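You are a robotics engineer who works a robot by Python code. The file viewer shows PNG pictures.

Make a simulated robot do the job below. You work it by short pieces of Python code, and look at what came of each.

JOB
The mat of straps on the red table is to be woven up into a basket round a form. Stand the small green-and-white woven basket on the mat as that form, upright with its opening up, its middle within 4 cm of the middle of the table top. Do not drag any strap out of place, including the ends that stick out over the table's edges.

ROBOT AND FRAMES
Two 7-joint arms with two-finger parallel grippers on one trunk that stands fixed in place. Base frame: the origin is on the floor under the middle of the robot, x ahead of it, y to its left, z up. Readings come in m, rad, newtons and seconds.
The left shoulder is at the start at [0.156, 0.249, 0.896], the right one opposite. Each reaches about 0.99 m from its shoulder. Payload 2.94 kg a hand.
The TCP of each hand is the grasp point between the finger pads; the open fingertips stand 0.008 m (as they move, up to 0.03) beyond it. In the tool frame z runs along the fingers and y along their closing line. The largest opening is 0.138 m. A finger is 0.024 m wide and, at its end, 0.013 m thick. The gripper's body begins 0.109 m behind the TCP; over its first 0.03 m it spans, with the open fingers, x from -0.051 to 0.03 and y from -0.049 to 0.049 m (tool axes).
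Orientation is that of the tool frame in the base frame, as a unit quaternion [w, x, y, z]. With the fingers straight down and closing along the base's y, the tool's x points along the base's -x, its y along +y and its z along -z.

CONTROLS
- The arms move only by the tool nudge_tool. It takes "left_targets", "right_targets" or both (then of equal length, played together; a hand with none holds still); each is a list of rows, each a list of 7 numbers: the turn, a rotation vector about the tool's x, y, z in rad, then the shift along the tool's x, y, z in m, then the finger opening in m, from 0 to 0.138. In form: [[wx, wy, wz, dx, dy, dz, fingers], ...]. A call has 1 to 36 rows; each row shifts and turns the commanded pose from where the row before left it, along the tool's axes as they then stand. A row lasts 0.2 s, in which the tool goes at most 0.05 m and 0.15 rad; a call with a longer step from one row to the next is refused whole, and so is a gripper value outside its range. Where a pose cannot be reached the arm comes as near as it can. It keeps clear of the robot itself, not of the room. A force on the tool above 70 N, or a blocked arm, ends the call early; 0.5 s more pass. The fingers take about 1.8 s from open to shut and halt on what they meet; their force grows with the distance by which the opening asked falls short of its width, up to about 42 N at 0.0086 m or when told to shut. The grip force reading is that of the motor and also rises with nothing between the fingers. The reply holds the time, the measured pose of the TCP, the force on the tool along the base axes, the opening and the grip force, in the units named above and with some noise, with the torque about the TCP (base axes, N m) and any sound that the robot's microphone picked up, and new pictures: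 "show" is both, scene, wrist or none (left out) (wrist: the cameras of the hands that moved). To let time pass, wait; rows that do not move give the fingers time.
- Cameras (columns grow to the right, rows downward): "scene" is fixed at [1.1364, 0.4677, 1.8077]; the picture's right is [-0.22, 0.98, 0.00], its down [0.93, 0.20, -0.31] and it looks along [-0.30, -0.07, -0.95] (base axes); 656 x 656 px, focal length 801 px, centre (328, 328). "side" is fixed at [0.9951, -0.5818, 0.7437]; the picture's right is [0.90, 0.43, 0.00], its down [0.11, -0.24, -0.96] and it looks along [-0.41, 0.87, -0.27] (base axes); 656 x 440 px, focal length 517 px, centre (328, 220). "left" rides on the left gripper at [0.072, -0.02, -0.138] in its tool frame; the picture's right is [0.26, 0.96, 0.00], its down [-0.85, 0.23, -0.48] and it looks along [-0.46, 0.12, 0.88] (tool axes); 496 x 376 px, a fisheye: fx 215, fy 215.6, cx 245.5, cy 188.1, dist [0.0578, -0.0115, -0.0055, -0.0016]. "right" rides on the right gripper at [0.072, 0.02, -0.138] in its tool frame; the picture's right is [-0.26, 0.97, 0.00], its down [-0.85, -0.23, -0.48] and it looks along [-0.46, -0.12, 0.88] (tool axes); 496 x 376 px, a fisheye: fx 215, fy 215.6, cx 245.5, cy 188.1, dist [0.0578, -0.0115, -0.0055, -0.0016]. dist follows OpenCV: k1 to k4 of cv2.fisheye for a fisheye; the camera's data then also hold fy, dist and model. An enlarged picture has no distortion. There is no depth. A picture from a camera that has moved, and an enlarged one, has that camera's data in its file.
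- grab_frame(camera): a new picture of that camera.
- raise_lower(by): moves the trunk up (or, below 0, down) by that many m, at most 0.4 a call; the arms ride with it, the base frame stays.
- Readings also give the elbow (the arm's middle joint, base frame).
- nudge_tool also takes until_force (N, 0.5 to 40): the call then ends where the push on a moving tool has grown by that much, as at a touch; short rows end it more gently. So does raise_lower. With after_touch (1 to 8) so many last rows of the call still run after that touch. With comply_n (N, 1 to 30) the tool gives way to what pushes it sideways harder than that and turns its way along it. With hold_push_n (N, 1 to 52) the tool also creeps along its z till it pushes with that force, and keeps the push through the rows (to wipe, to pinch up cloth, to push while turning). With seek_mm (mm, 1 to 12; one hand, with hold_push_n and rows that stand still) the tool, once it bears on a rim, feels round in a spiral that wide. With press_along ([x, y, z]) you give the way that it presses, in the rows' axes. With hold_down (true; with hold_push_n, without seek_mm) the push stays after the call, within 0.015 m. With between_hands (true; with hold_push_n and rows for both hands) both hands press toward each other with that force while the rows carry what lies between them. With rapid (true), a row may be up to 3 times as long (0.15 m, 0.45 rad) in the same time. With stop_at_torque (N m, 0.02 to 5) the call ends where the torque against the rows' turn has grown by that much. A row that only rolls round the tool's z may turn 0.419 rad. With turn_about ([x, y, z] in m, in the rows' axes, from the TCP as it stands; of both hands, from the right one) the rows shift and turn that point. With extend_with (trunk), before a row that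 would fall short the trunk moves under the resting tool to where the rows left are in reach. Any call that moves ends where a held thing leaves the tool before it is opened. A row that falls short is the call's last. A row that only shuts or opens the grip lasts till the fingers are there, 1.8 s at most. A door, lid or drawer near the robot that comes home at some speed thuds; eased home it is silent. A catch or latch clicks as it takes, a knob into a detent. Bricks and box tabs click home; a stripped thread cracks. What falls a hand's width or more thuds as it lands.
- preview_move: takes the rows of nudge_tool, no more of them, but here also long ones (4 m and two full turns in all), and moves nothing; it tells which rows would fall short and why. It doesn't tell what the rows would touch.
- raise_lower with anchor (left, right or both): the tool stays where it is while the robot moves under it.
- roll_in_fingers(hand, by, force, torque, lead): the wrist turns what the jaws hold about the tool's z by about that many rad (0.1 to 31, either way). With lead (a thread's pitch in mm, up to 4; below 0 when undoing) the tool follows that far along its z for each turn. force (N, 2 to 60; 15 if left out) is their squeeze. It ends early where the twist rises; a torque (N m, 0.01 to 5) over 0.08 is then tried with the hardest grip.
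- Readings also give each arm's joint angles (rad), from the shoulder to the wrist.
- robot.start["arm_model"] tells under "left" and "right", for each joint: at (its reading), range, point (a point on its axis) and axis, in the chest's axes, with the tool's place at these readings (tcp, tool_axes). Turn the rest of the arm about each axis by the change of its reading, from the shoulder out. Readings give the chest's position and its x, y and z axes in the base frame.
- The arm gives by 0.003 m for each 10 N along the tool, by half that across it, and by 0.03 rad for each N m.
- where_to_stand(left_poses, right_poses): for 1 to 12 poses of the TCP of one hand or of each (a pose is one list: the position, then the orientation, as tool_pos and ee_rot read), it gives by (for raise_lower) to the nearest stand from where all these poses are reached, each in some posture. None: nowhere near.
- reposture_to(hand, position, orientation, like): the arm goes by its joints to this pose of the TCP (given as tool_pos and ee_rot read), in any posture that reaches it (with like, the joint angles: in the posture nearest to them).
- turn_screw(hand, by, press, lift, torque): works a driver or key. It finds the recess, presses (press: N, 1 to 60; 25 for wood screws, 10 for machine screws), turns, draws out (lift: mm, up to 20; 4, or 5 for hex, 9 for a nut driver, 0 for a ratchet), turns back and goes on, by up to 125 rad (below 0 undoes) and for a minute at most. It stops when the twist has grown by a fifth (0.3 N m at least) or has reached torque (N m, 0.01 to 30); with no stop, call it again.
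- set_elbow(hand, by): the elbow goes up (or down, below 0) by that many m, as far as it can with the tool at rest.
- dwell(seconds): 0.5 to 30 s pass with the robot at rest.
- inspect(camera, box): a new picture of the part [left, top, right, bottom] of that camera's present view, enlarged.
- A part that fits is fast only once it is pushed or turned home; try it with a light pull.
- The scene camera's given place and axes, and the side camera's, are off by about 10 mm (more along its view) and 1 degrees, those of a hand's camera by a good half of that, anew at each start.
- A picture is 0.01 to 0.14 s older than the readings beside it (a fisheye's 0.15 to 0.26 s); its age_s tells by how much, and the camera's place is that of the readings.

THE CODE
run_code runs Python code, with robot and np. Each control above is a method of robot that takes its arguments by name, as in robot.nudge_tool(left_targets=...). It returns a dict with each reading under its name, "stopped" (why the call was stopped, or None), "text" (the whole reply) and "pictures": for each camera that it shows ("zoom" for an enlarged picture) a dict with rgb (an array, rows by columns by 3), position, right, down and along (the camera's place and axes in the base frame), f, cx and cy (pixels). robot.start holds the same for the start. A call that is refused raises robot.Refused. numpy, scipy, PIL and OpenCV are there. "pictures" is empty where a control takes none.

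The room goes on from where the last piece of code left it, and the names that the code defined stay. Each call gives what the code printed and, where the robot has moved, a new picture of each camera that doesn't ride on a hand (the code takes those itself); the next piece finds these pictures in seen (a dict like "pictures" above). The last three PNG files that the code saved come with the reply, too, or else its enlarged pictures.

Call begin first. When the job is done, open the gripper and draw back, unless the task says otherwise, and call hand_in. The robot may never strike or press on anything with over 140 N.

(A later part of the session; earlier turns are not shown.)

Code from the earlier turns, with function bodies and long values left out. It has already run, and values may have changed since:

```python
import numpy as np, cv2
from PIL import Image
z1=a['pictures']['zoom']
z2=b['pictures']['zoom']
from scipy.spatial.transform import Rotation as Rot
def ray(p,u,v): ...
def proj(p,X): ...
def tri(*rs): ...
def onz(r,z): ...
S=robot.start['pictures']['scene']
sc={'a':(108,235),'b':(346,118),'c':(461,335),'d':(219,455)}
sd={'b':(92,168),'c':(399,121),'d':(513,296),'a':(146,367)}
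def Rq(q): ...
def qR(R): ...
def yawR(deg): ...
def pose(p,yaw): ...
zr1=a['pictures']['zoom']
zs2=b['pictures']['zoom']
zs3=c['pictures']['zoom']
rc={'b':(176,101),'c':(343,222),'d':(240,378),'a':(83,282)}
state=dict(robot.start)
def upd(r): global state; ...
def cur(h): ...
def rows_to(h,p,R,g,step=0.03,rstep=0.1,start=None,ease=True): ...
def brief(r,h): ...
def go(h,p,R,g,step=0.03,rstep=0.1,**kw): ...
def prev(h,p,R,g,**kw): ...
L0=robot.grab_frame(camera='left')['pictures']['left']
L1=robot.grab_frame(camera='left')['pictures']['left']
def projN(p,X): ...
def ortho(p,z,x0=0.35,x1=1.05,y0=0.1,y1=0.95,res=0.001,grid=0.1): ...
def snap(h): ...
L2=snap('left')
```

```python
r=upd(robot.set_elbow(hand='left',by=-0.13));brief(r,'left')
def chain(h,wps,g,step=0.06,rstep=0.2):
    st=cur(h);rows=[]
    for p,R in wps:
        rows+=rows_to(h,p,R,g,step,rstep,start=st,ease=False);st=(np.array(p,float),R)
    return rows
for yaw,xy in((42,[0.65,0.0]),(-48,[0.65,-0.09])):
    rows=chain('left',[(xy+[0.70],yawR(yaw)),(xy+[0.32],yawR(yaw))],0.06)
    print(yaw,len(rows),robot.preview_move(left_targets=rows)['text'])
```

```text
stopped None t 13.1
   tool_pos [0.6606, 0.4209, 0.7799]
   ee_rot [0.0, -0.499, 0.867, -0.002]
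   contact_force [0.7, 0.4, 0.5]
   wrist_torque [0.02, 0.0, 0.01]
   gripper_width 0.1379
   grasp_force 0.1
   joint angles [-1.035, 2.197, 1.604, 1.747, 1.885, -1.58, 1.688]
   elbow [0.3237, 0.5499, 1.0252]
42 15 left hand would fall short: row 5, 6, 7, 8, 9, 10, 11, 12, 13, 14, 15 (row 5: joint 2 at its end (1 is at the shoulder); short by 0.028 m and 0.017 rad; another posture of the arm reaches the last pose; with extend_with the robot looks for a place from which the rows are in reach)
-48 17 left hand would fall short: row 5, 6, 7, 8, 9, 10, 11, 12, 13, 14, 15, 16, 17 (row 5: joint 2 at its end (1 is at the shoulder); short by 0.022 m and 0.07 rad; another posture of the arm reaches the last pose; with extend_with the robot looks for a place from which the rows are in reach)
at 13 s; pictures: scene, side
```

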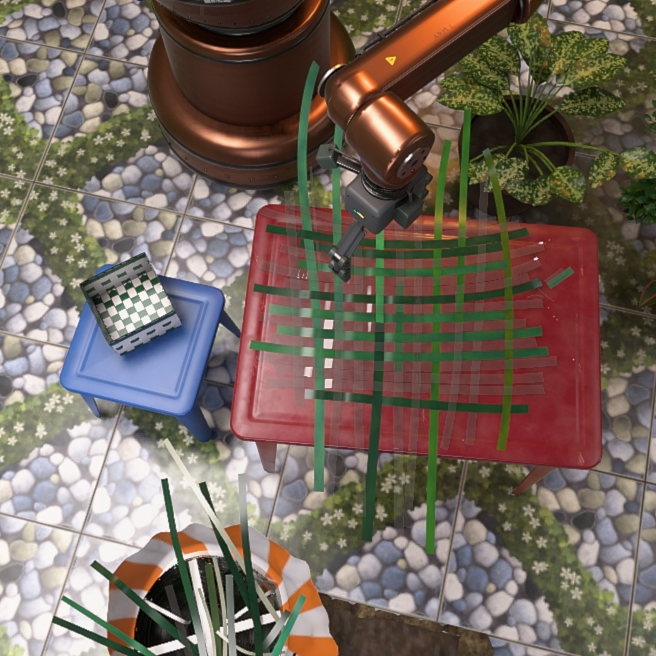

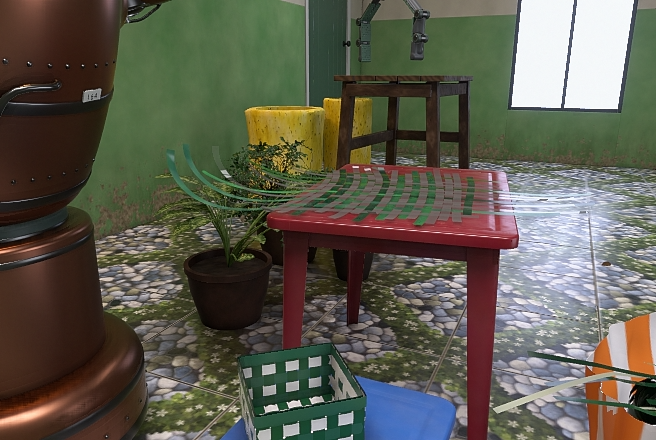

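```python
from scipy.optimize import least_squares
AM=robot.start['arm_model']
def fk(h,q,st=None):
    st=st or state
    m=AM[h];R=np.eye(3);t=np.zeros(3);pts=[]
    for i in range(7):
        a=np.array(m['axis'][i]);a=a/np.linalg.norm(a);p=np.array(m['point'][i])
        pts.append(R@p+t)
        Ri=Rot.from_rotvec(a*(q[i]-m['at'][i])).as_matrix()
        t=R@(p-Ri@p)+t;R=R@Ri
    tcp=R@np.array(m['tcp'])+t;Rt=R@np.array(m['tool_axes']).T
    C=np.array(st['chest axes']).T;c=np.array(st['chest position'])
    return C@tcp+c,C@Rt,np.array([C@p+c for p in pts])
p,R,pts=fk('left',state['left_joint angles']);print(p,qR(Rot.from_matrix(R)),pts, state['left_elbow'])
rng=np.array(AM['left']['range'])
def ik(h,p,R,q0,w=0.02,qref=None):
    qref=np.array(q0 if qref is None else qref)
    def f(q):
        pp,RR,_=fk(h,q)
        return np.r_[(pp-p)*10,(Rot.from_matrix(RR)*R.inv()).as_rotvec()*3,w*(q-qref)]
    s=least_squares(f,np.clip(q0,rng[:,0]+.06,rng[:,1]-.06),bounds=(rng[:,0]+.05,rng[:,1]-.05))
    return s.x,np.linalg.norm(s.fun[:6])
for yaw,xy,pl in((42,[0.65,0.0],[0.665,0.59]),(-48,[0.65,-0.09],[0.685,0.45])):
  for qs in ([1.754,0.63,0.827,1.674,1.6,-1.9,1.0],[1.3,1.0,0.3,1.6,1.5,-1.6,1.0],[1.5,1.0,-0.6,1.6,1.5,-1.6,1.0]):
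    print(yaw,qs);q=np.array(qs)
    for P,y in((xy+[0.32],yaw),(xy+[0.5],yaw),(xy+[0.68],yaw),([0.66,0.25,0.68],(yaw+8)/2),(pl+[0.68],8),(pl+[0.56],8),([0.6609,0.4206,0.78],60)):
        q,e=ik('left',np.array(P),yawR(y),q);print('  ',P,q.round(2),round(e,3),fk('left',q)[2][3])
```

```text
[0.6588 0.4208 0.7797] [7.92746033187317e-05, -0.49861789393603934, 0.8668205262962945, -0.0015377755821309365] [[0.1531 0.1755 0.8914]
 [0.1395 0.2463 0.9079]
 [0.1866 0.3424 0.9417]
 [0.3246 0.5525 1.0228]
 [0.431  0.5102 1.0339]
 [0.6583 0.4215 1.0367]
 [0.6584 0.4214 0.9817]] [0.3237, 0.5499, 1.0252]
42 [1.754, 0.63, 0.827, 1.674, 1.6, -1.9, 1.0]
   [0.65, 0.0, 0.32] [ 0.92  0.11 -0.68  1.34  0.39 -1.66  1.62] 0.0 [0.3709 0.2201 0.5746]
   [0.65, 0.0, 0.5] [ 1.16  0.35 -0.77  1.75  0.82 -1.96  1.96] 0.0 [0.4559 0.2792 0.6466]
   [0.65, 0.0, 0.68] [ 1.58  0.59 -0.85  1.89  1.4  -1.96  2.26] 0.0 [0.5382 0.3172 0.8118]
   [0.66, 0.25, 0.68] [ 1.3   1.12 -0.61  2.06  1.5  -1.9   1.58] 0.0 [0.4364 0.5089 0.828 ]
   [0.665, 0.59, 0.68] [ 0.99  1.57 -0.47  1.58  1.6  -1.66  0.44] 0.0 [0.3075 0.5974 0.9051]
   [0.665, 0.59, 0.56] [ 0.85  1.46 -0.54  1.56  1.48 -1.47  0.43] 0.0 [0.3081 0.5952 0.8551]
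   [0.6609, 0.4206, 0.78] [ 1.32  1.48 -0.51  1.88  1.72 -1.9   1.8 ] 0.0 [0.3577 0.5741 0.9215]
42 [1.3, 1.0, 0.3, 1.6, 1.5, -1.6, 1.0]
   [0.65, 0.0, 0.32] [ 0.98  0.21 -0.82  1.37  0.55 -1.61  1.74] 0.0 [0.3948 0.2482 0.5895]
   [0.65, 0.0, 0.5] [ 1.16  0.35 -0.77  1.75  0.82 -1.96  1.96] 0.0 [0.4559 0.2792 0.6467]
   [0.65, 0.0, 0.68] [ 1.58  0.59 -0.85  1.89  1.4  -1.96  2.26] 0.0 [0.5382 0.3172 0.8118]
   [0.66, 0.25, 0.68] [ 1.3   1.12 -0.61  2.06  1.5  -1.9   1.58] 0.0 [0.4364 0.5089 0.828 ]
   [0.665, 0.59, 0.68] [ 0.99  1.57 -0.47  1.58  1.6  -1.66  0.44] 0.0 [0.3075 0.5974 0.9051]
   [0.665, 0.59, 0.56] [ 0.85  1.46 -0.54  1.56  1.48 -1.47  0.43] 0.0 [0.3081 0.5952 0.8551]
   [0.6609, 0.4206, 0.78] [ 1.32  1.48 -0.51  1.88  1.72 -1.9   1.8 ] 0.0 [0.3577 0.5741 0.9215]
42 [1.5, 1.0, -0.6, 1.6, 1.5, -1.6, 1.0]
   [0.65, 0.0, 0.32] [ 1.12  0.36 -1.09  1.42  0.79 -1.48  1.92] 0.0 [0.4412 0.2847 0.6318]
   [0.65, 0.0, 0.5] [ 1.26  0.46 -0.92  1.78  0.98 -1.83  2.07] 0.0 [0.482  0.308  0.6856]
   [0.65, 0.0, 0.68] [ 1.58  0.59 -0.85  1.89  1.4  -1.96  2.26] 0.0 [0.5382 0.3172 0.8118]
   [0.66, 0.25, 0.68] [ 1.3   1.12 -0.61  2.06  1.5  -1.9   1.58] 0.0 [0.4364 0.5089 0.8281]
   [0.665, 0.59, 0.68] [ 0.99  1.57 -0.47  1.58  1.6  -1.66  0.44] 0.0 [0.3075 0.5974 0.9052]
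   [0.665, 0.59, 0.56] [ 0.85  1.46 -0.54  1.56  1.48 -1.47  0.43] 0.0 [0.3081 0.5952 0.8551]
   [0.6609, 0.4206, 0.78] [ 1.32  1.48 -0.51  1.88  1.72 -1.9   1.8 ] 0.0 [0.3577 0.5741 0.9215]
-48 [1.754, 0.63, 0.827, 1.674, 1.6, -1.9, 1.0]
   [0.65, -0.09, 0.32] [ 1.16  0.1  -1.01  1.17  0.68 -1.5   0.31] 0.0 [0.4313 0.1878 0.6255]
   [0.65, -0.09, 0.5] [ 1.27  0.17 -0.84  1.55  0.79 -1.91  0.44] 0.0 [0.469  0.2035 0.6631]
   [0.65, -0.09, 0.68] [ 1.66  0.38 -0.89  1.7   1.32 -1.96  0.71] 0.0 [0.5464 0.2307 0.8139]
   [0.66, 0.25, 0.68] [ 1.26  1.07 -0.55  2.06  1.47 -1.96  0.79] 0.0 [0.438  0.5017 0.8097]
   [0.685, 0.45, 0.68] [ 1.06  1.34 -0.39  1.8   1.48 -1.85  0.78] 0.0 [0.3592 0.57   0.846 ]
   [0.685, 0.45, 0.56] [ 0.91  1.25 -0.47  1.77  1.32 -1.66  0.74] 0.0 [0.346  0.5656 0.7954]
   [0.6609, 0.4206, 0.78] [ 1.26  1.44 -0.41  1.88  1.68 -1.96  1.81] 0.0 [0.3638 0.5715 0.9035]
-48 [1.3, 1.0, 0.3, 1.6, 1.5, -1.6, 1.0]
   [0.65, -0.09, 0.32] [ 1.21  0.15 -1.12  1.19  0.79 -1.45  0.38] 0.0 [0.4489 0.1984 0.641 ]
   [0.65, -0.09, 0.5] [ 1.34  0.25 -0.95  1.57  0.93 -1.82  0.52] 0.0 [0.4902 0.2229 0.689 ]
   [0.65, -0.09, 0.68] [ 1.66  0.38 -0.89  1.7   1.32 -1.96  0.71] 0.0 [0.5464 0.2307 0.8139]
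   [0.66, 0.25, 0.68] [ 1.26  1.07 -0.55  2.06  1.47 -1.96  0.79] 0.0 [0.438  0.5017 0.8097]
   [0.685, 0.45, 0.68] [ 1.06  1.34 -0.39  1.8   1.48 -1.85  0.78] 0.0 [0.3592 0.57   0.846 ]
   [0.685, 0.45, 0.56] [ 0.91  1.25 -0.47  1.77  1.32 -1.66  0.74] 0.0 [0.346  0.5656 0.7954]
   [0.6609, 0.4206, 0.78] [ 1.26  1.44 -0.41  1.88  1.68 -1.96  1.81] 0.0 [0.3638 0.5715 0.9035]
-48 [1.5, 1.0, -0.6, 1.6, 1.5, -1.6, 1.0]
   [0.65, -0.09, 0.32] [ 1.36  0.23 -1.37  1.23  1.01 -1.31  0.5 ] 0.0 [0.4845 0.2096 0.6824]
   [0.65, -0.09, 0.5] [ 1.53  0.39 -1.21  1.6   1.17 -1.6   0.65] 0.0 [0.5278 0.2471 0.7575]
   [0.65, -0.09, 0.68] [ 1.75  0.45 -1.01  1.7   1.43 -1.84  0.74] 0.0 [0.554  0.2449 0.8507]
   [0.66, 0.25, 0.68] [ 1.41  1.22 -0.79  2.07  1.57 -1.77  0.8 ] 0.0 [0.4331 0.52   0.87  ]
   [0.685, 0.45, 0.68] [ 1.26  1.5  -0.74  1.81  1.62 -1.64  0.78] 0.0 [0.3508 0.5783 0.9106]
   [0.685, 0.45, 0.56] [ 1.11  1.42 -0.82  1.79  1.47 -1.45  0.78] 0.0 [0.352  0.5761 0.8624]
   [0.6609, 0.4206, 0.78] [ 1.44  1.55 -0.7   1.88  1.77 -1.81  1.79] 0.0 [0.3491 0.5757 0.95  ]
at 13 s; pictures: none, as the robot has not moved
```

```python
p0,R0_=cur('left')
qt,e=ik('left',p0,R0_,[1.55,1.6,-0.9,1.88,1.8,-1.7,1.8]);print(qt,e)
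q0=np.array(state['left_joint angles'])
zs=[]
for s in np.linspace(0,1,9):
    p,R,pts=fk('left',q0+(qt-q0)*s);print(round(s,2),p,pts[3],pts[5]);zs.append(min(p[2],pts[3][2]))
if min(zs)>0.72:
    r=upd(robot.reposture_to(hand='left',position=[float(x) for x in p0],orientation=qR(R0_),like=[float(x) for x in qt]));print(r['text'])
    for yaw,xy in((42,[0.65,0.0]),(-48,[0.65,-0.09])):
        rows=chain('left',[(xy+[0.70],yawR(yaw)),(xy+[0.32],yawR(yaw))],0.06)
        print(yaw,len(rows),robot.preview_move(left_targets=rows)['text'])
```

```text
[ 1.5779  1.6013 -0.8857  1.8899  1.8073 -1.7338  1.7708] 8.829738595873577e-06
0.0 [0.6588 0.4208 0.7797] [0.3246 0.5525 1.0228] [0.6583 0.4215 1.0367]
0.12 [0.6449 0.472  0.8138] [0.2928 0.5611 1.0439] [0.6336 0.452  1.0698]
0.25 [0.6257 0.5166 0.8322] [0.2617 0.5733 1.0465] [0.6079 0.4885 1.0871]
0.38 [0.6086 0.5468 0.832 ] [0.2394 0.5865 1.0332] [0.5882 0.522  1.087 ]
0.5 [0.6009 0.5568 0.8167] [0.2318 0.5978 1.0097] [0.5808 0.5434 1.0726]
0.62 [0.6059 0.5447 0.7953] [0.2416 0.6042 0.984 ] [0.589  0.5453 1.0517]
0.75 [0.6215 0.5129 0.7777] [0.2673 0.6032 0.9648] [0.6102 0.5241 1.0342]
0.88 [0.6418 0.4684 0.7714] [0.3035 0.5936 0.9594] [0.6372 0.4809 1.0281]
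1.0 [0.6606 0.4209 0.7799] [0.3422 0.5753 0.9723] [0.66   0.4218 1.0369]
time: 19.5
left_tool_pos: [0.6608, 0.4212, 0.7792]
left_ee_rot: [-0.001, -0.501, 0.866, -0.001]
left_contact_force: [0.5, 0.8, 0.4]
left_wrist_torque: [0.0, 0.0, 0.01]
left_gripper_width: 0.1379
left_grasp_force: 0.0
left_joint angles: [1.539, 1.592, -0.84, 1.887, 1.798, -1.751, 1.777]
left_elbow: [0.3442, 0.575, 0.9671]
right_tool_pos: [0.5621, -0.4208, 0.7785]
right_ee_rot: [-0.001, 0.001, 1.0, 0.0]
right_contact_force: [0.2, -0.4, 0.6]
right_wrist_torque: [-0.01, 0.03, -0.02]
right_gripper_width: 0.1381
right_grasp_force: 0.0
right_joint angles: [1.571, 1.885, -0.925, 2.206, 1.944, -1.597, 0.778]
right_elbow: [0.2488, -0.5959, 1.0146]
trunk travel left (down, up): [-0.071, 0.663]
chest position: [0.1368, 0.0009, 0.8996]
chest axes: [[0.927, 0.0, -0.3751], [0.0, 1.0, 0.0001], [0.3751, 0.0, 0.927]]
42 15 every row is in reach
-48 17 every row is in reach
at 20 s; pictures: scene, side
```

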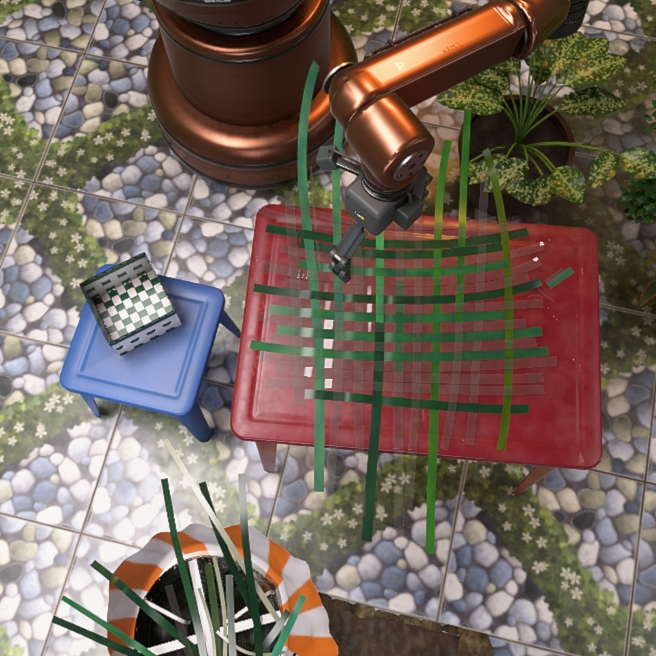

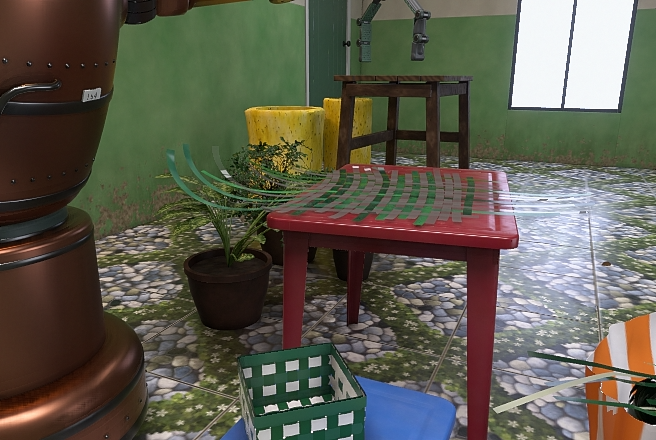

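```python
def go(h,p,R,g,step=0.03,rstep=0.1,**kw):
    rows=rows_to(h,p,R,g,step,rstep)
    r=upd(robot.nudge_tool(**{h+'_targets':rows},**kw));brief(r,h);return r
r=go('left',[0.65,0.0,0.72],yawR(42),0.07)
L3=snap('left')
if state['left_elbow'][2]>0.8:
    r=go('left',[0.65,0.0,0.56],yawR(42),0.07)
    L4=snap('left')
    Image.fromarray(L4['rgb']).resize((992,752),Image.LANCZOS).save('left.png')
```

```text
stopped None t 24.4
   tool_pos [0.6473, 0.0005, 0.7231]
   ee_rot [0.001, -0.358, 0.934, -0.003]
   contact_force [-0.5, 0.1, 0.5]
   wrist_torque [-0.05, -0.04, 0.01]
   gripper_width 0.0689
   grasp_force 0.0
   joint angles [1.855, 0.764, -1.082, 1.951, 1.646, -1.733, 2.33]
   elbow [0.5448, 0.3422, 0.9242]
stopped None t 27.3
   tool_pos [0.6515, 0.0005, 0.5573]
   ee_rot [-0.001, -0.357, 0.934, 0.0]
   contact_force [-0.7, 0.6, 0.2]
   wrist_torque [0.01, -0.03, 0.01]
   gripper_width 0.0694
   grasp_force 0.0
   joint angles [1.649, 0.705, -1.278, 1.918, 1.36, -1.541, 2.293]
   elbow [0.5389, 0.3432, 0.835]
at 28 s; pictures: scene, side, left.png
```

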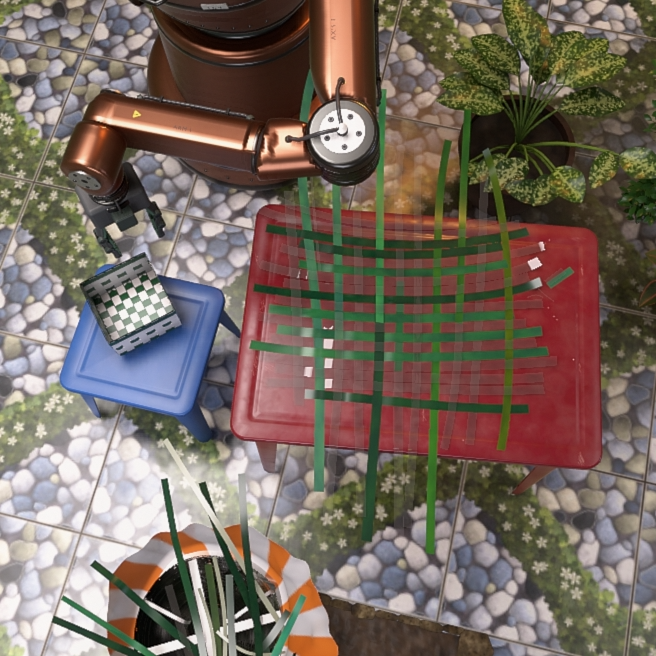

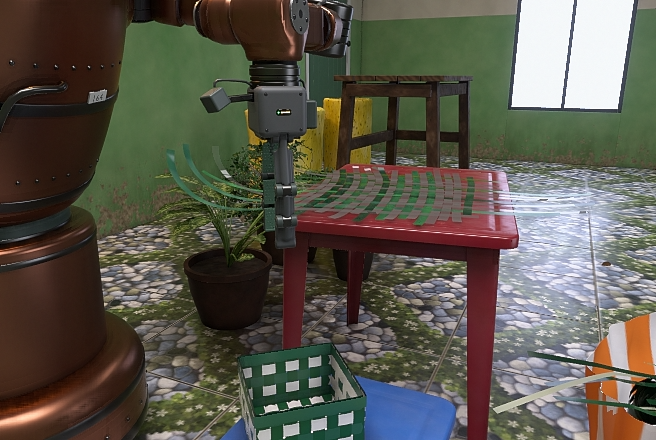

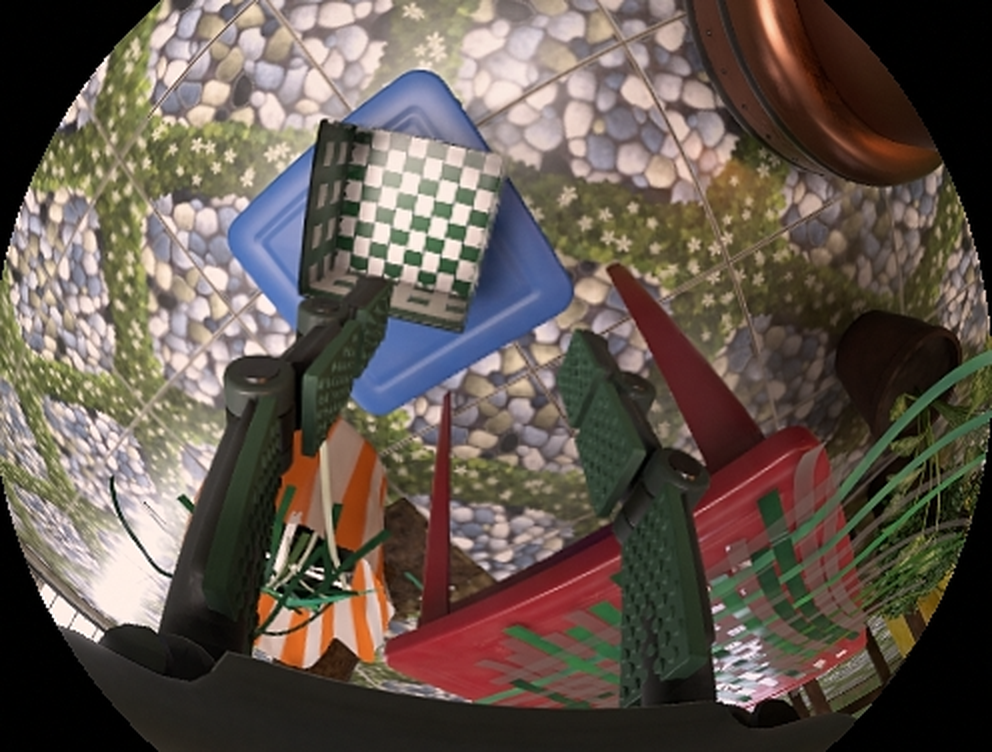

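```python
r=upd(robot.set_elbow(hand='left',by=0.06));brief(r,'left')
r=go('left',[0.65,0.0,0.44],yawR(42),0.07,step=0.02)
L5=snap('left')
Image.fromarray(L5['rgb']).resize((992,752),Image.LANCZOS).save('left.png')
kw=dict(x0=0.56,x1=0.86,y0=-0.2,y1=0.1,res=0.0005,grid=0.05)
Image.fromarray(np.hstack([ortho(L4,0.35,**kw),ortho(L5,0.35,**kw)])).save('o45.png')
Image.fromarray(np.hstack([ortho(L3,0.35,**kw),ortho(zr1,0.35,**kw)])).save('o3r.png')
```

```text
stopped None t 28.9
   tool_pos [0.6503, 0.0014, 0.5585]
   ee_rot [0.0, -0.357, 0.934, 0.002]
   contact_force [-0.3, 0.4, -1.4]
   wrist_torque [0.03, 0.04, -0.02]
   gripper_width 0.0694
   grasp_force 0.1
   joint angles [1.829, 0.731, -1.497, 1.888, 1.482, -1.351, 2.293]
   elbow [0.5481, 0.3358, 0.8981]
stopped None t 31.8
   tool_pos [0.6502, -0.0009, 0.4405]
   ee_rot [-0.001, -0.357, 0.934, 0.001]
   contact_force [0.0, -0.1, -0.5]
   wrist_torque [-0.03, 0.03, -0.03]
   gripper_width 0.0694
   grasp_force 0.1
   joint angles [1.672, 0.641, -1.599, 1.782, 1.285, -1.232, 2.299]
   elbow [0.5374, 0.3214, 0.8276]
at 32 s; pictures: scene, side, left.png, o45.png, o3r.png
```

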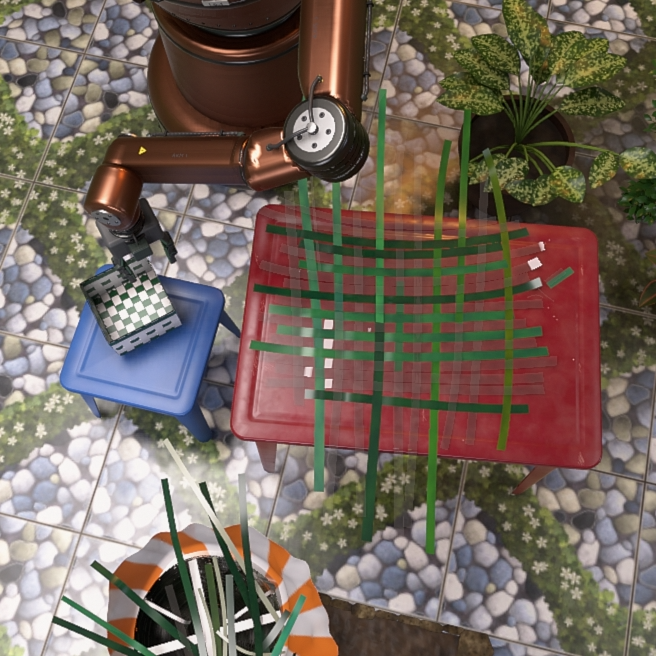

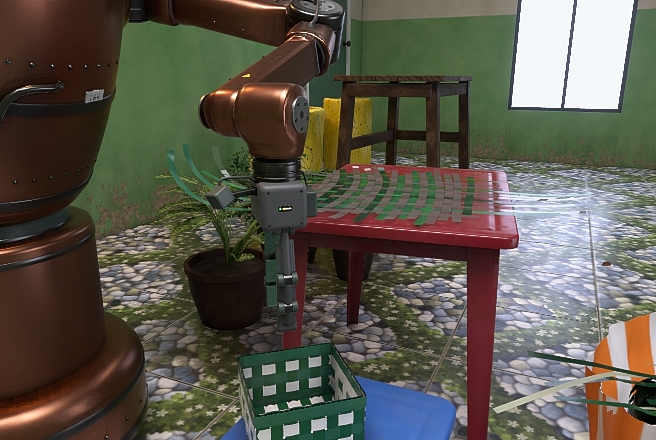

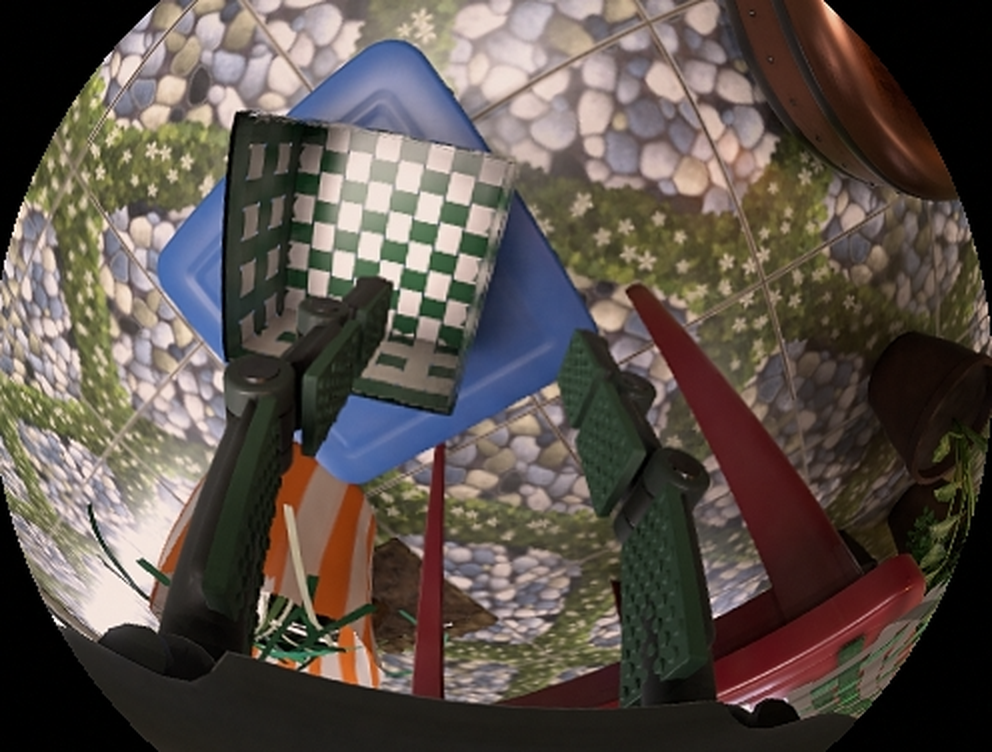

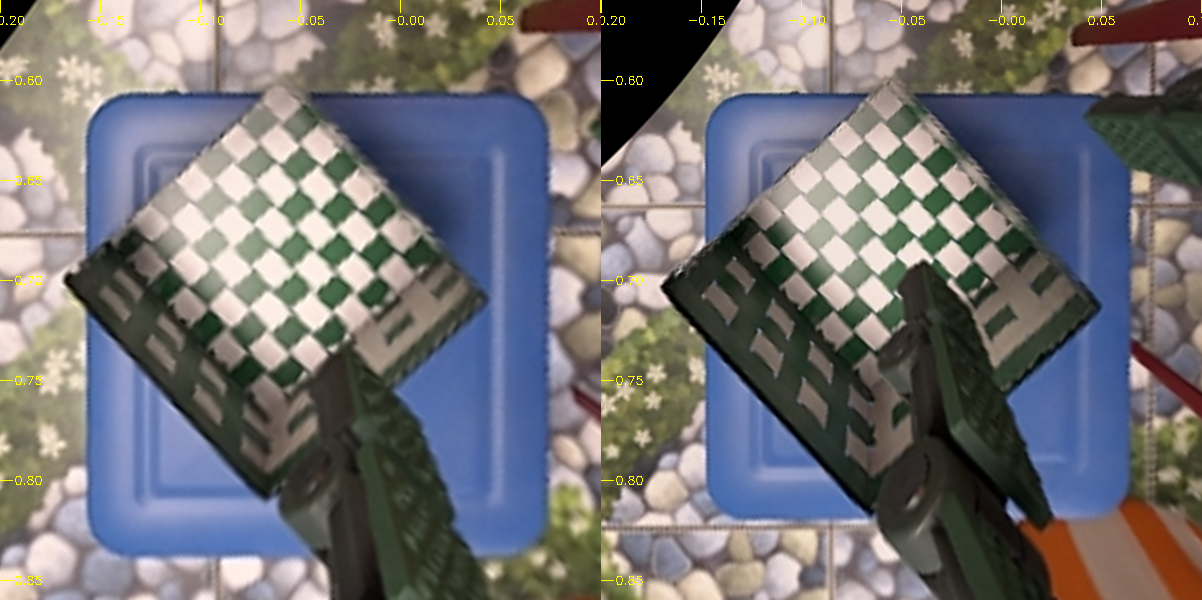

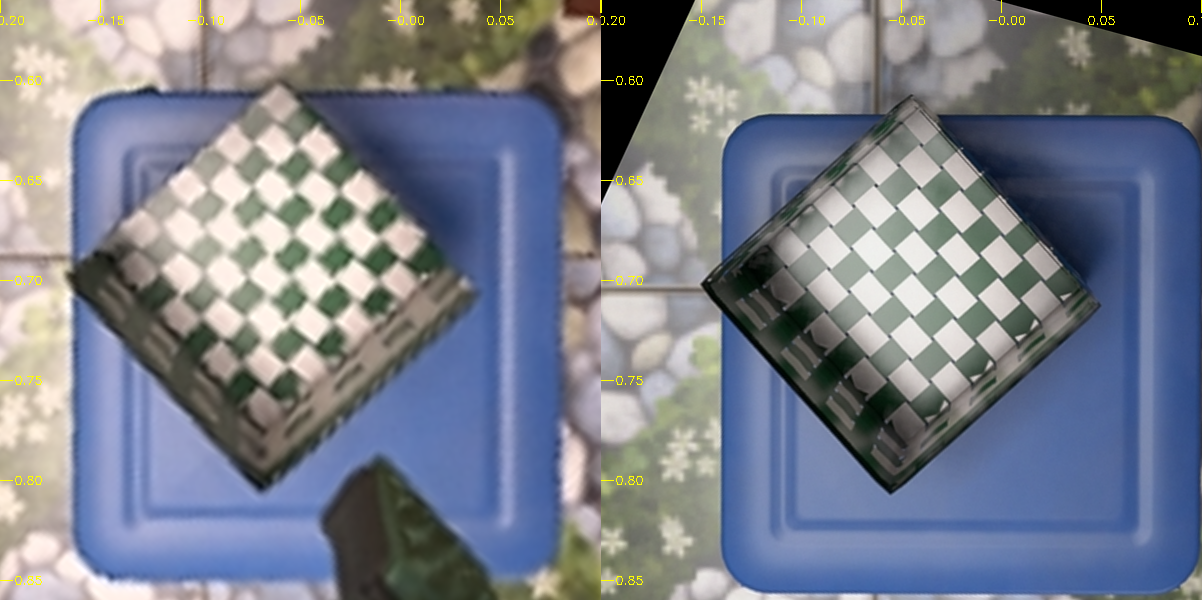

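```python
def o2px(p,cr,z,x0,y0,res):
    X=np.array([x0+cr[1]*res,y0+cr[0]*res,z]);u,v=projN(p,X);return np.array([u,v])
obs=[]
def addB(p,cam,d):
    for k,cr in d.items(): obs.append((p,cam,k,o2px(p,cr,0.35,0.56,-0.2,0.0005)))
def addT(p,cam,d):
    for k,cr in d.items(): obs.append((p,cam,k,o2px(p,cr,0.5,0.35,0.1,0.001)))
addB(L4,'L',dict(a=(64,281),b=(281,80),c=(488,298),d=(266,499)))
addB(L5,'L',dict(a=(61,287),b=(292,78),c=(502,307)))
addB(L3,'L',dict(a=(66,275),b=(279,79),c=(478,293),d=(261,492)))
for k in sc:
    obs+= [(z1,'S',k,np.array(sc[k],float)),(z2,'D',k,np.array(sd[k],float)),(zr1,'R',k,np.array(rc[k],float))]
addT(L0,'L',dict(f1=(621,429),f2=(586,507),f3=(576,97),f4=(663,155),f5=(123,431),f6=(91,200),j=(336,335),f7=(99,322),f8=(240,490)))
addT(L1,'L',dict(f1=(616,425),f2=(581,505),f3=(566,91),f4=(655,148),f5=(114,425),f6=(82,196),j=(332,331),f7=(91,318),a=None) if False else dict(f1=(616,425),f2=(581,505),f3=(566,91),f4=(655,148),f5=(114,425),f6=(82,196),j=(332,331),f7=(91,318)))
addT(L2,'L',dict(f1=(614,437),f2=(580,517),f5=(116,437),j=(332,342),f7=(93,329),f8=(234,499)))
addT(S,'S',dict(f1=(632,436),f2=(597,514),f3=(585,116),f4=(672,171),f5=(153,427),f6=(127,209),j=(361,341),f7=(133,325),f8=(263,490)))
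obs+=[(zs3,'D','f5',np.array([207,268.])),(zs3,'D','f7',np.array([63,258.])),(zs3,'D','f8',np.array([322,243.])),(zs3,'D','f1',np.array([329,154.])),(zs2,'D','f6',np.array([392,283.])),(zs2,'D','f7',np.array([547,298.]))]
for k,uv in dict(a=(104,180),b=(135,57),c=(190,63),d=(188,125)).items(): pass
names=sorted({o[2] for o in obs});cams=['L','R','S','D']
def corr(p,c):
    B=np.array([p['right'],p['down'],p['along']]).T
    B2=B@Rot.from_rotvec(c[:3]).as_matrix()
    q=dict(p);q['position']=np.array(p['position'])+B@c[3:];q['right'],q['down'],q['along']=B2.T;return q
X0=np.array([tri(*[ray(o[0],*o[3]) for o in obs if o[2]==k])[0] for k in names])
sig={'L':(0.007,0.005),'R':(0.007,0.005),'S':(0.012,0.010),'D':(0.012,0.010)}
def res(x):
    C={c:x[6*i:6*i+6] for i,c in enumerate(cams)};X=x[24:].reshape(-1,3);out=[]
    for p,c,k,uv in obs:
        u,v=projN(corr(p,C[c]),X[names.index(k)])
        s={'L':0.003,'R':0.003,'S':0.0012,'D':0.002}[c]*p['f']
        out+=[(u-uv[0])/s,(v-uv[1])/s]
    for c in cams: out+=list(C[c][:3]/sig[c][0])+list(C[c][3:]/sig[c][1])
    return np.array(out)
s=least_squares(res,np.r_[np.zeros(24),X0.ravel()],loss='soft_l1')
CC={c:s.x[6*i:6*i+6] for i,c in enumerate(cams)};PX=dict(zip(names,s.x[24:].reshape(-1,3)))
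print('rms',np.sqrt(np.mean(s.fun**2)),np.abs(s.fun).max())
for c in cams: print(c,CC[c])
for k in names: print(k,PX[k])
for u,v in('ab','bc','cd','da'):
    d=PX[v]-PX[u];print(u,v,np.linalg.norm(d),np.degrees(np.arctan2(d[1],d[0])),(PX[u]+PX[v])/2)
zt=np.mean([PX[k][2] for k in names if k[0] in 'fj']);print(zt)
Image.fromarray(ortho(corr(S,CC['S']),zt-0.005)).save('oS.png')
Image.fromarray(ortho(corr(L0,CC['L']),zt-0.005)).save('o0.png')
for p,c in((L5,'L'),):
    for sgn in(-1,1):
        X=L5['tp']+Rq(L5['tq']).apply([0.012,sgn*0.0347,0.025]);print('tip',2*np.array(projN(L5,X)),2*np.array(projN(corr(L5,CC['L']),X)))
```

```text
rms 0.6217077471078826 3.3632977896922585
L [-0.0147  0.0046  0.0035  0.0035  0.0012  0.0168]
R [ 0.0032  0.0014 -0.0014  0.0005 -0.0018 -0.0041]
S [ 0.0023 -0.0105 -0.014  -0.0003 -0.0014 -0.0149]
D [-0.0022  0.006  -0.0089 -0.0037  0.0011 -0.0016]
a [ 0.6974 -0.1469  0.3558]
b [ 0.6026 -0.0428  0.3562]
c [0.7068 0.0529 0.357 ]
d [ 0.801  -0.0519  0.3567]
f1 [0.7809 0.7201 0.5033]
f2 [0.8596 0.6872 0.5018]
f3 [0.459  0.6696 0.5054]
f4 [0.5138 0.7559 0.5051]
f5 [0.7788 0.2374 0.5021]
f6 [0.5583 0.2072 0.4996]
f7 [0.6756 0.2153 0.5012]
f8 [0.8399 0.3499 0.5007]
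j [0.6888 0.4451 0.5006]
a b 0.1407771014574641 132.28386531117727 [ 0.65   -0.0948  0.356 ]
b c 0.14140877828598541 42.57214115434896 [0.6547 0.0051 0.3566]
c d 0.1409290042325692 -48.05951860104386 [0.7539 0.0005 0.3569]
d a 0.1405644194174067 -137.48714762553843 [ 0.7492 -0.0994  0.3563]
0.5021988456654713
tip [413.5187 300.5198] [393.471 283.508]
tip [577.1169 342.    ] [574.6979 328.7571]
at 32 s; pictures: oS.png, o0.png
```

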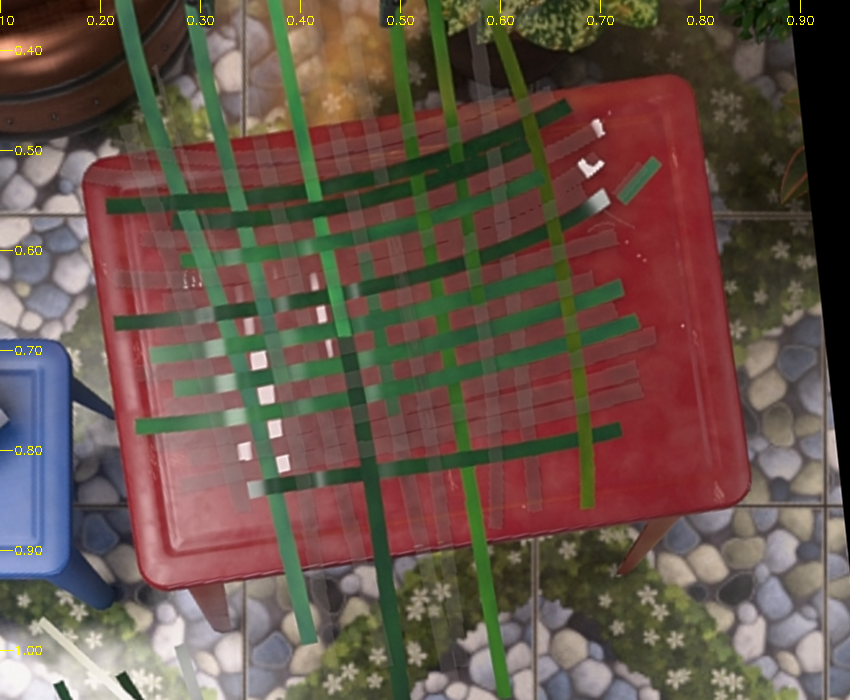

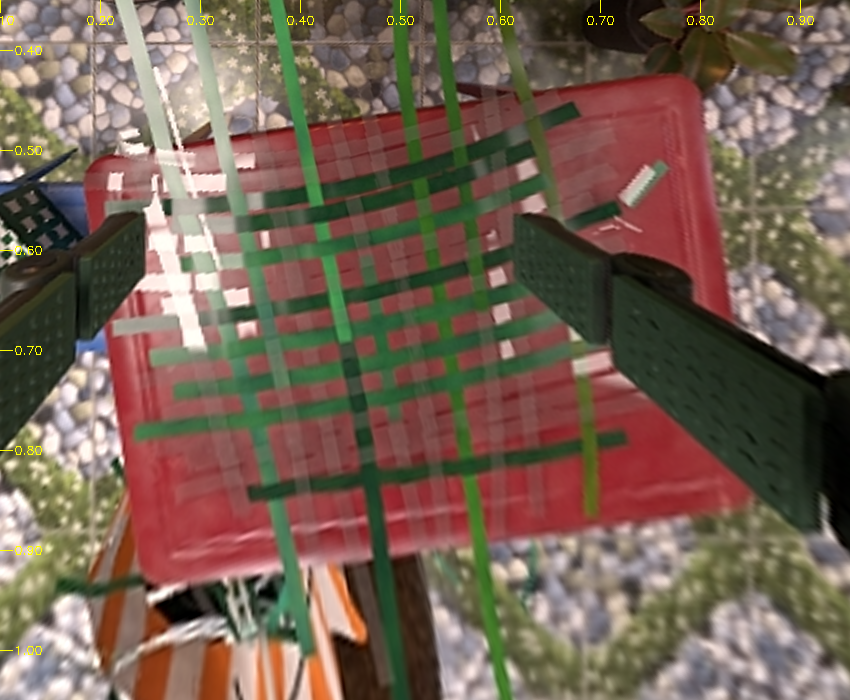

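```python
G=np.array([0.6547,0.0051,0.343]);RG=yawR(42.4)
r=go('left',[G[0],G[1],0.41],RG,0.045,step=0.015)
r=go('left',G,RG,0.045,step=0.01,until_force=4)
L6=snap('left');brief(state,'left')
Image.fromarray(L6['rgb']).resize((992,752),Image.LANCZOS).save('left.png')
z=robot.inspect(camera='side',box=[200,260,420,440])['pictures']['zoom'];Image.fromarray(z['rgb']).save('zs.png')
```

```text
stopped None t 34.6
   tool_pos [0.6561, 0.0044, 0.4103]
   ee_rot [-0.002, -0.361, 0.933, -0.002]
   contact_force [-0.2, 0.4, -0.8]
   wrist_torque [0.0, -0.02, -0.02]
   gripper_width 0.0443
   grasp_force 0.6
   joint angles [1.634, 0.62, -1.625, 1.717, 1.257, -1.183, 2.274]
   elbow [0.5385, 0.3216, 0.8111]
stopped None t 38.5
   tool_pos [0.6551, 0.0049, 0.3426]
   ee_rot [0.002, -0.365, 0.931, -0.001]
   contact_force [0.5, -1.2, -0.2]
   wrist_torque [-0.01, -0.02, 0.01]
   gripper_width 0.0443
   grasp_force 0.1
   joint angles [1.545, 0.532, -1.674, 1.552, 1.196, -1.1, 2.232]
   elbow [0.523, 0.3025, 0.7684]
stopped None t 39.0
   tool_pos [0.655, 0.0047, 0.3427]
   ee_rot [0.002, -0.365, 0.931, -0.002]
   contact_force [-0.2, -0.4, -0.1]
   wrist_torque [0.0, -0.03, 0.02]
   gripper_width 0.0443
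   grasp_force 0.0
   joint angles [1.543, 0.531, -1.672, 1.546, 1.197, -1.1, 2.229]
   elbow [0.5285, 0.2987, 0.7693]
at 39 s; pictures: scene, side, left.png, zs.png
```

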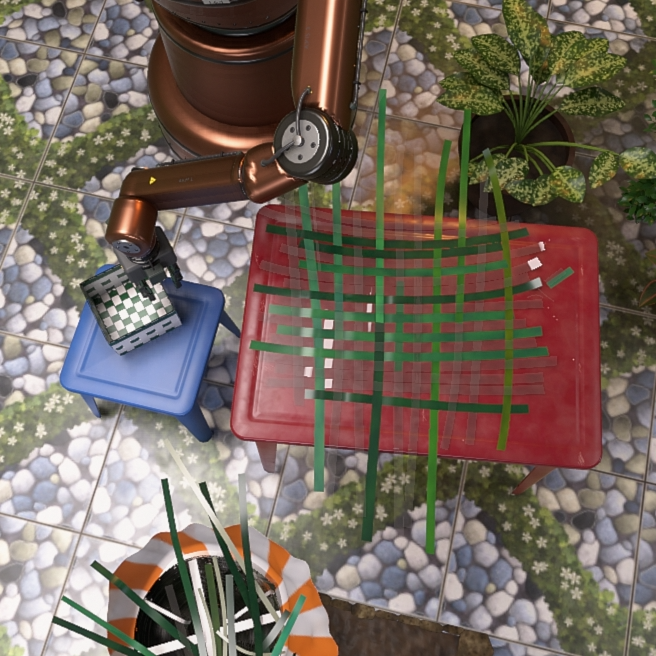

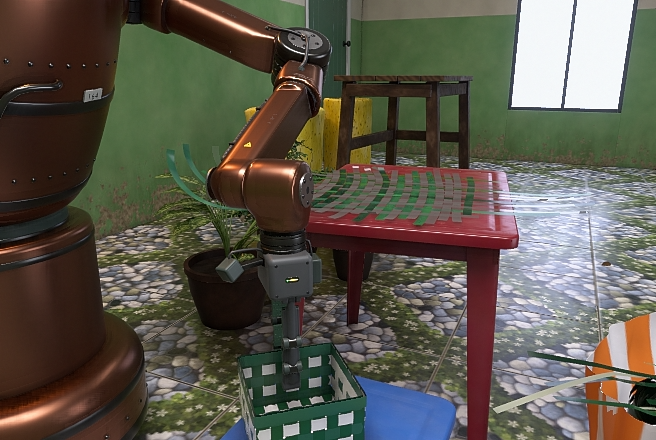

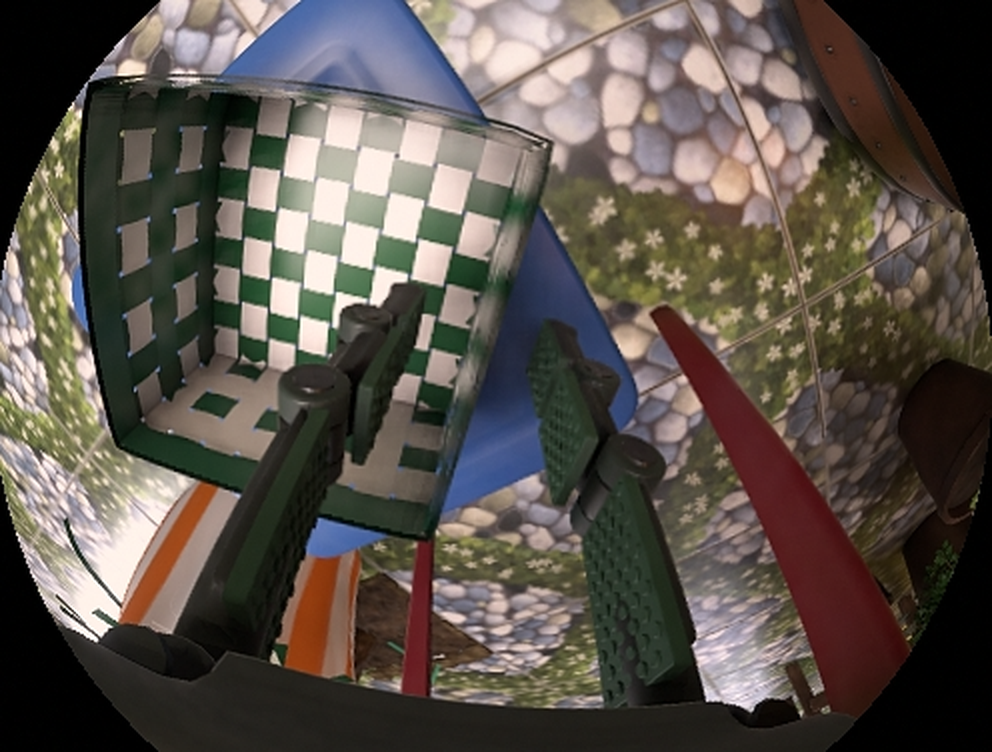

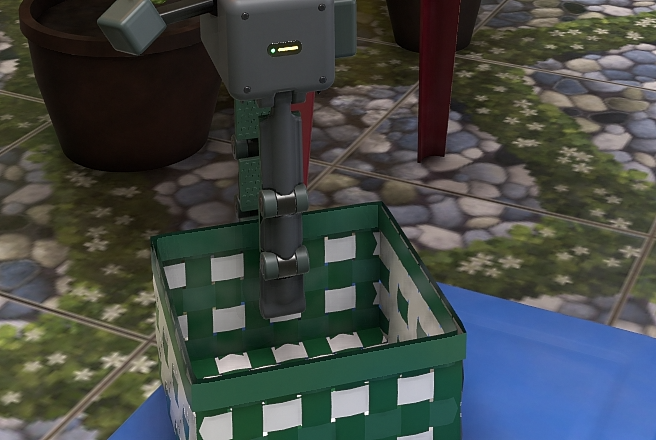

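```python
rows=[[0,0,0,0,0,0,g] for g in (0.036,0.028,0.02,0.014,0.009,0.004,0.0,0.0,0.0)]
r=upd(robot.nudge_tool(left_targets=rows));brief(r,'left')
L7=snap('left');f_before=np.array(state['left_contact_force']);print(f_before)
p,R=cur('left');zgrasp=p[2]
r=go('left',p+[0,0,0.04],R,0.0,step=0.008)
L8=snap('left');brief(state,'left')
Image.fromarray(np.hstack([L7['rgb'],L8['rgb']])).resize((1488,564),Image.LANCZOS).save('left.png')
z=robot.inspect(camera='side',box=[200,260,420,440])['pictures']['zoom'];Image.fromarray(z['rgb']).save('zs.png')
```

```text
stopped None t 47.0
   tool_pos [0.6554, 0.005, 0.3421]
   ee_rot [0.003, -0.365, 0.931, 0.0]
   contact_force [0.3, 1.0, 0.1]
   wrist_torque [-0.01, 0.0, 0.03]
   gripper_width 0.0043
   grasp_force 8.2
   joint angles [1.543, 0.529, -1.674, 1.546, 1.196, -1.103, 2.231]
   elbow [0.5262, 0.2985, 0.7668]
[-0.5  0.  -1. ]
stopped None t 49.4
   tool_pos [0.655, 0.0054, 0.3821]
   ee_rot [0.004, -0.365, 0.931, 0.001]
   contact_force [0.3, -0.4, -0.8]
   wrist_torque [0.03, 0.03, -0.01]
   gripper_width 0.0043
   grasp_force 8.7
   joint angles [1.6, 0.581, -1.655, 1.656, 1.222, -1.152, 2.274]
   elbow [0.5347, 0.312, 0.7927]
stopped None t 49.9
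   tool_pos [0.655, 0.0055, 0.3822]
   ee_rot [0.004, -0.365, 0.931, 0.001]
   contact_force [-0.3, 0.2, -0.2]
   wrist_torque [0.0, 0.02, 0.01]
   gripper_width 0.0043
   grasp_force 8.7
   joint angles [1.6, 0.583, -1.653, 1.656, 1.222, -1.152, 2.274]
   elbow [0.5347, 0.312, 0.7927]
at 50 s; pictures: scene, side, left.png, zs.png
```

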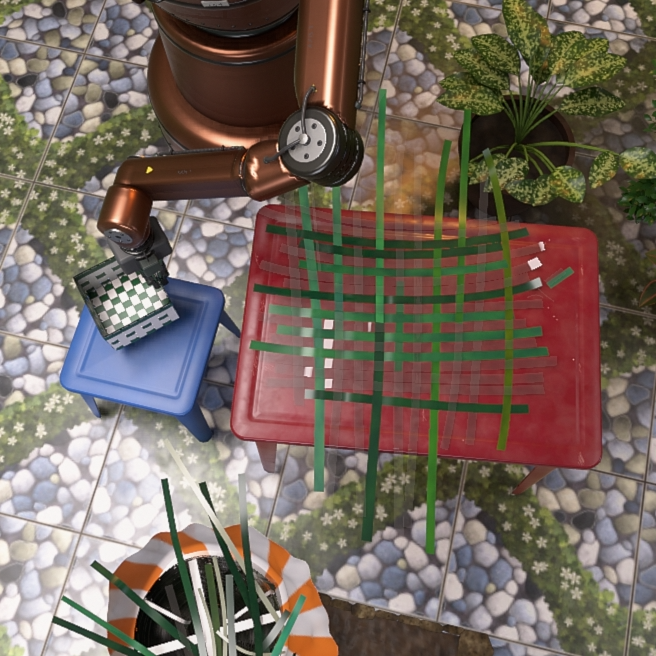

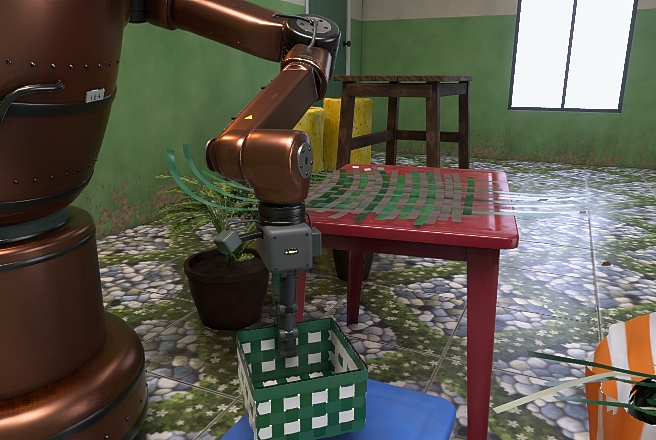

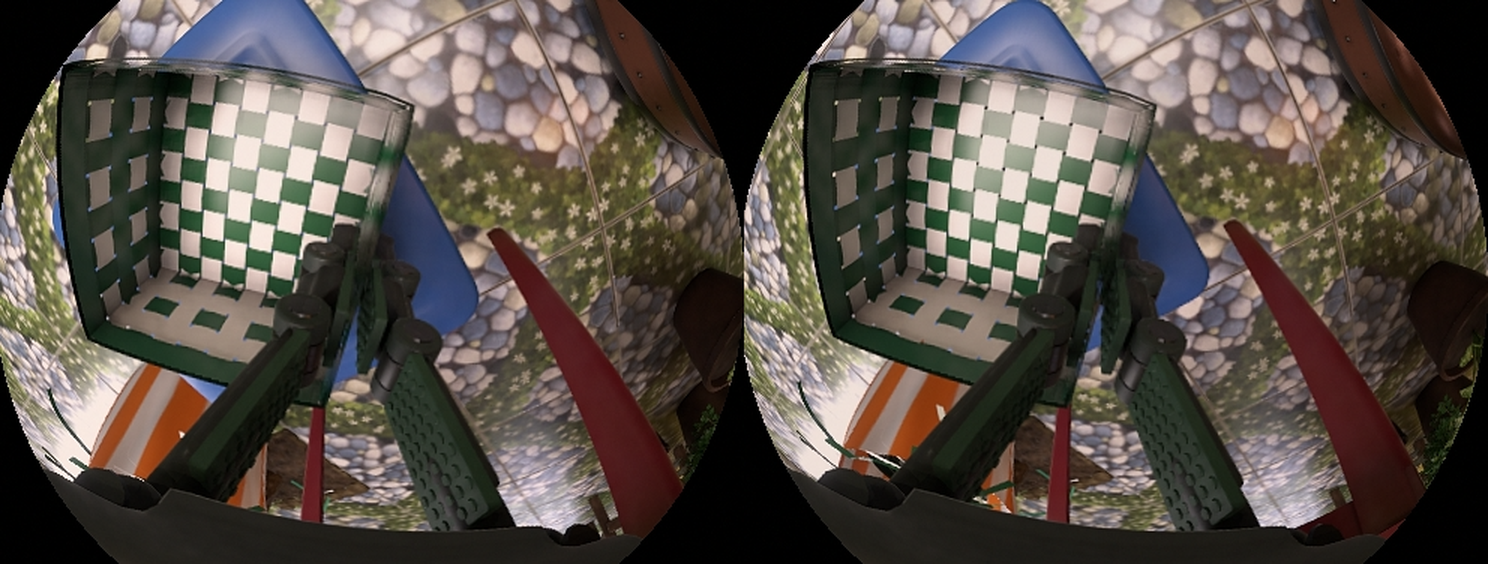

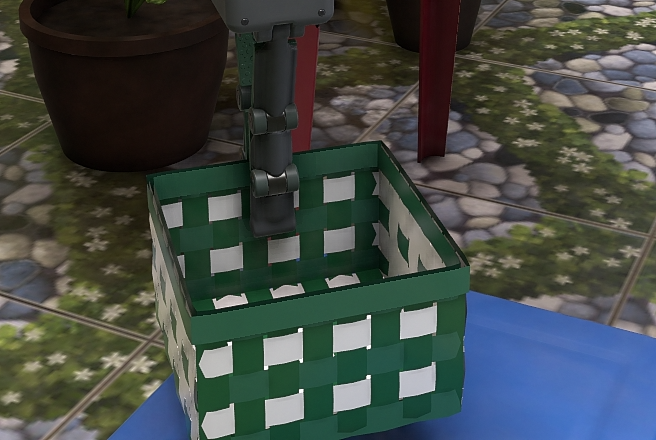

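```python
r=go('left',[G[0],G[1],0.69],RG,0.0,step=0.018)
L9=snap('left')
TC=np.array([0.6815,0.517]);yawP=8.5
Rp=yawR(yawP)
off=np.array([0,-0.0705,0])   # basket centre in the tool frame
Pp=np.r_[TC,0.66]-Rp.apply(off);print(Pp)
rows=chain('left',[([Pp[0],Pp[1],0.69],Rp),([Pp[0],Pp[1],0.56],Rp)],0.0)
print(robot.preview_move(left_targets=rows)['text'])
Image.fromarray(np.hstack([L8['rgb'],L9['rgb']])).resize((1488,564),Image.LANCZOS).save('left.png')
z=robot.inspect(camera='side',box=[170,70,430,245])['pictures']['zoom'];Image.fromarray(z['rgb']).save('zs.png');zs9=z
```

```text
stopped None t 55.3
   tool_pos [0.6564, 0.0063, 0.6878]
   ee_rot [-0.001, -0.361, 0.933, 0.002]
   contact_force [-0.9, -0.3, -0.3]
   wrist_torque [0.03, 0.04, 0.02]
   gripper_width 0.0043
   grasp_force 8.2
   joint angles [2.0, 0.819, -1.36, 1.929, 1.705, -1.501, 2.281]
   elbow [0.5419, 0.3477, 0.9709]
[0.6711 0.5867 0.66  ]
every row is in reach
at 56 s; pictures: scene, side, left.png, zs.png
```

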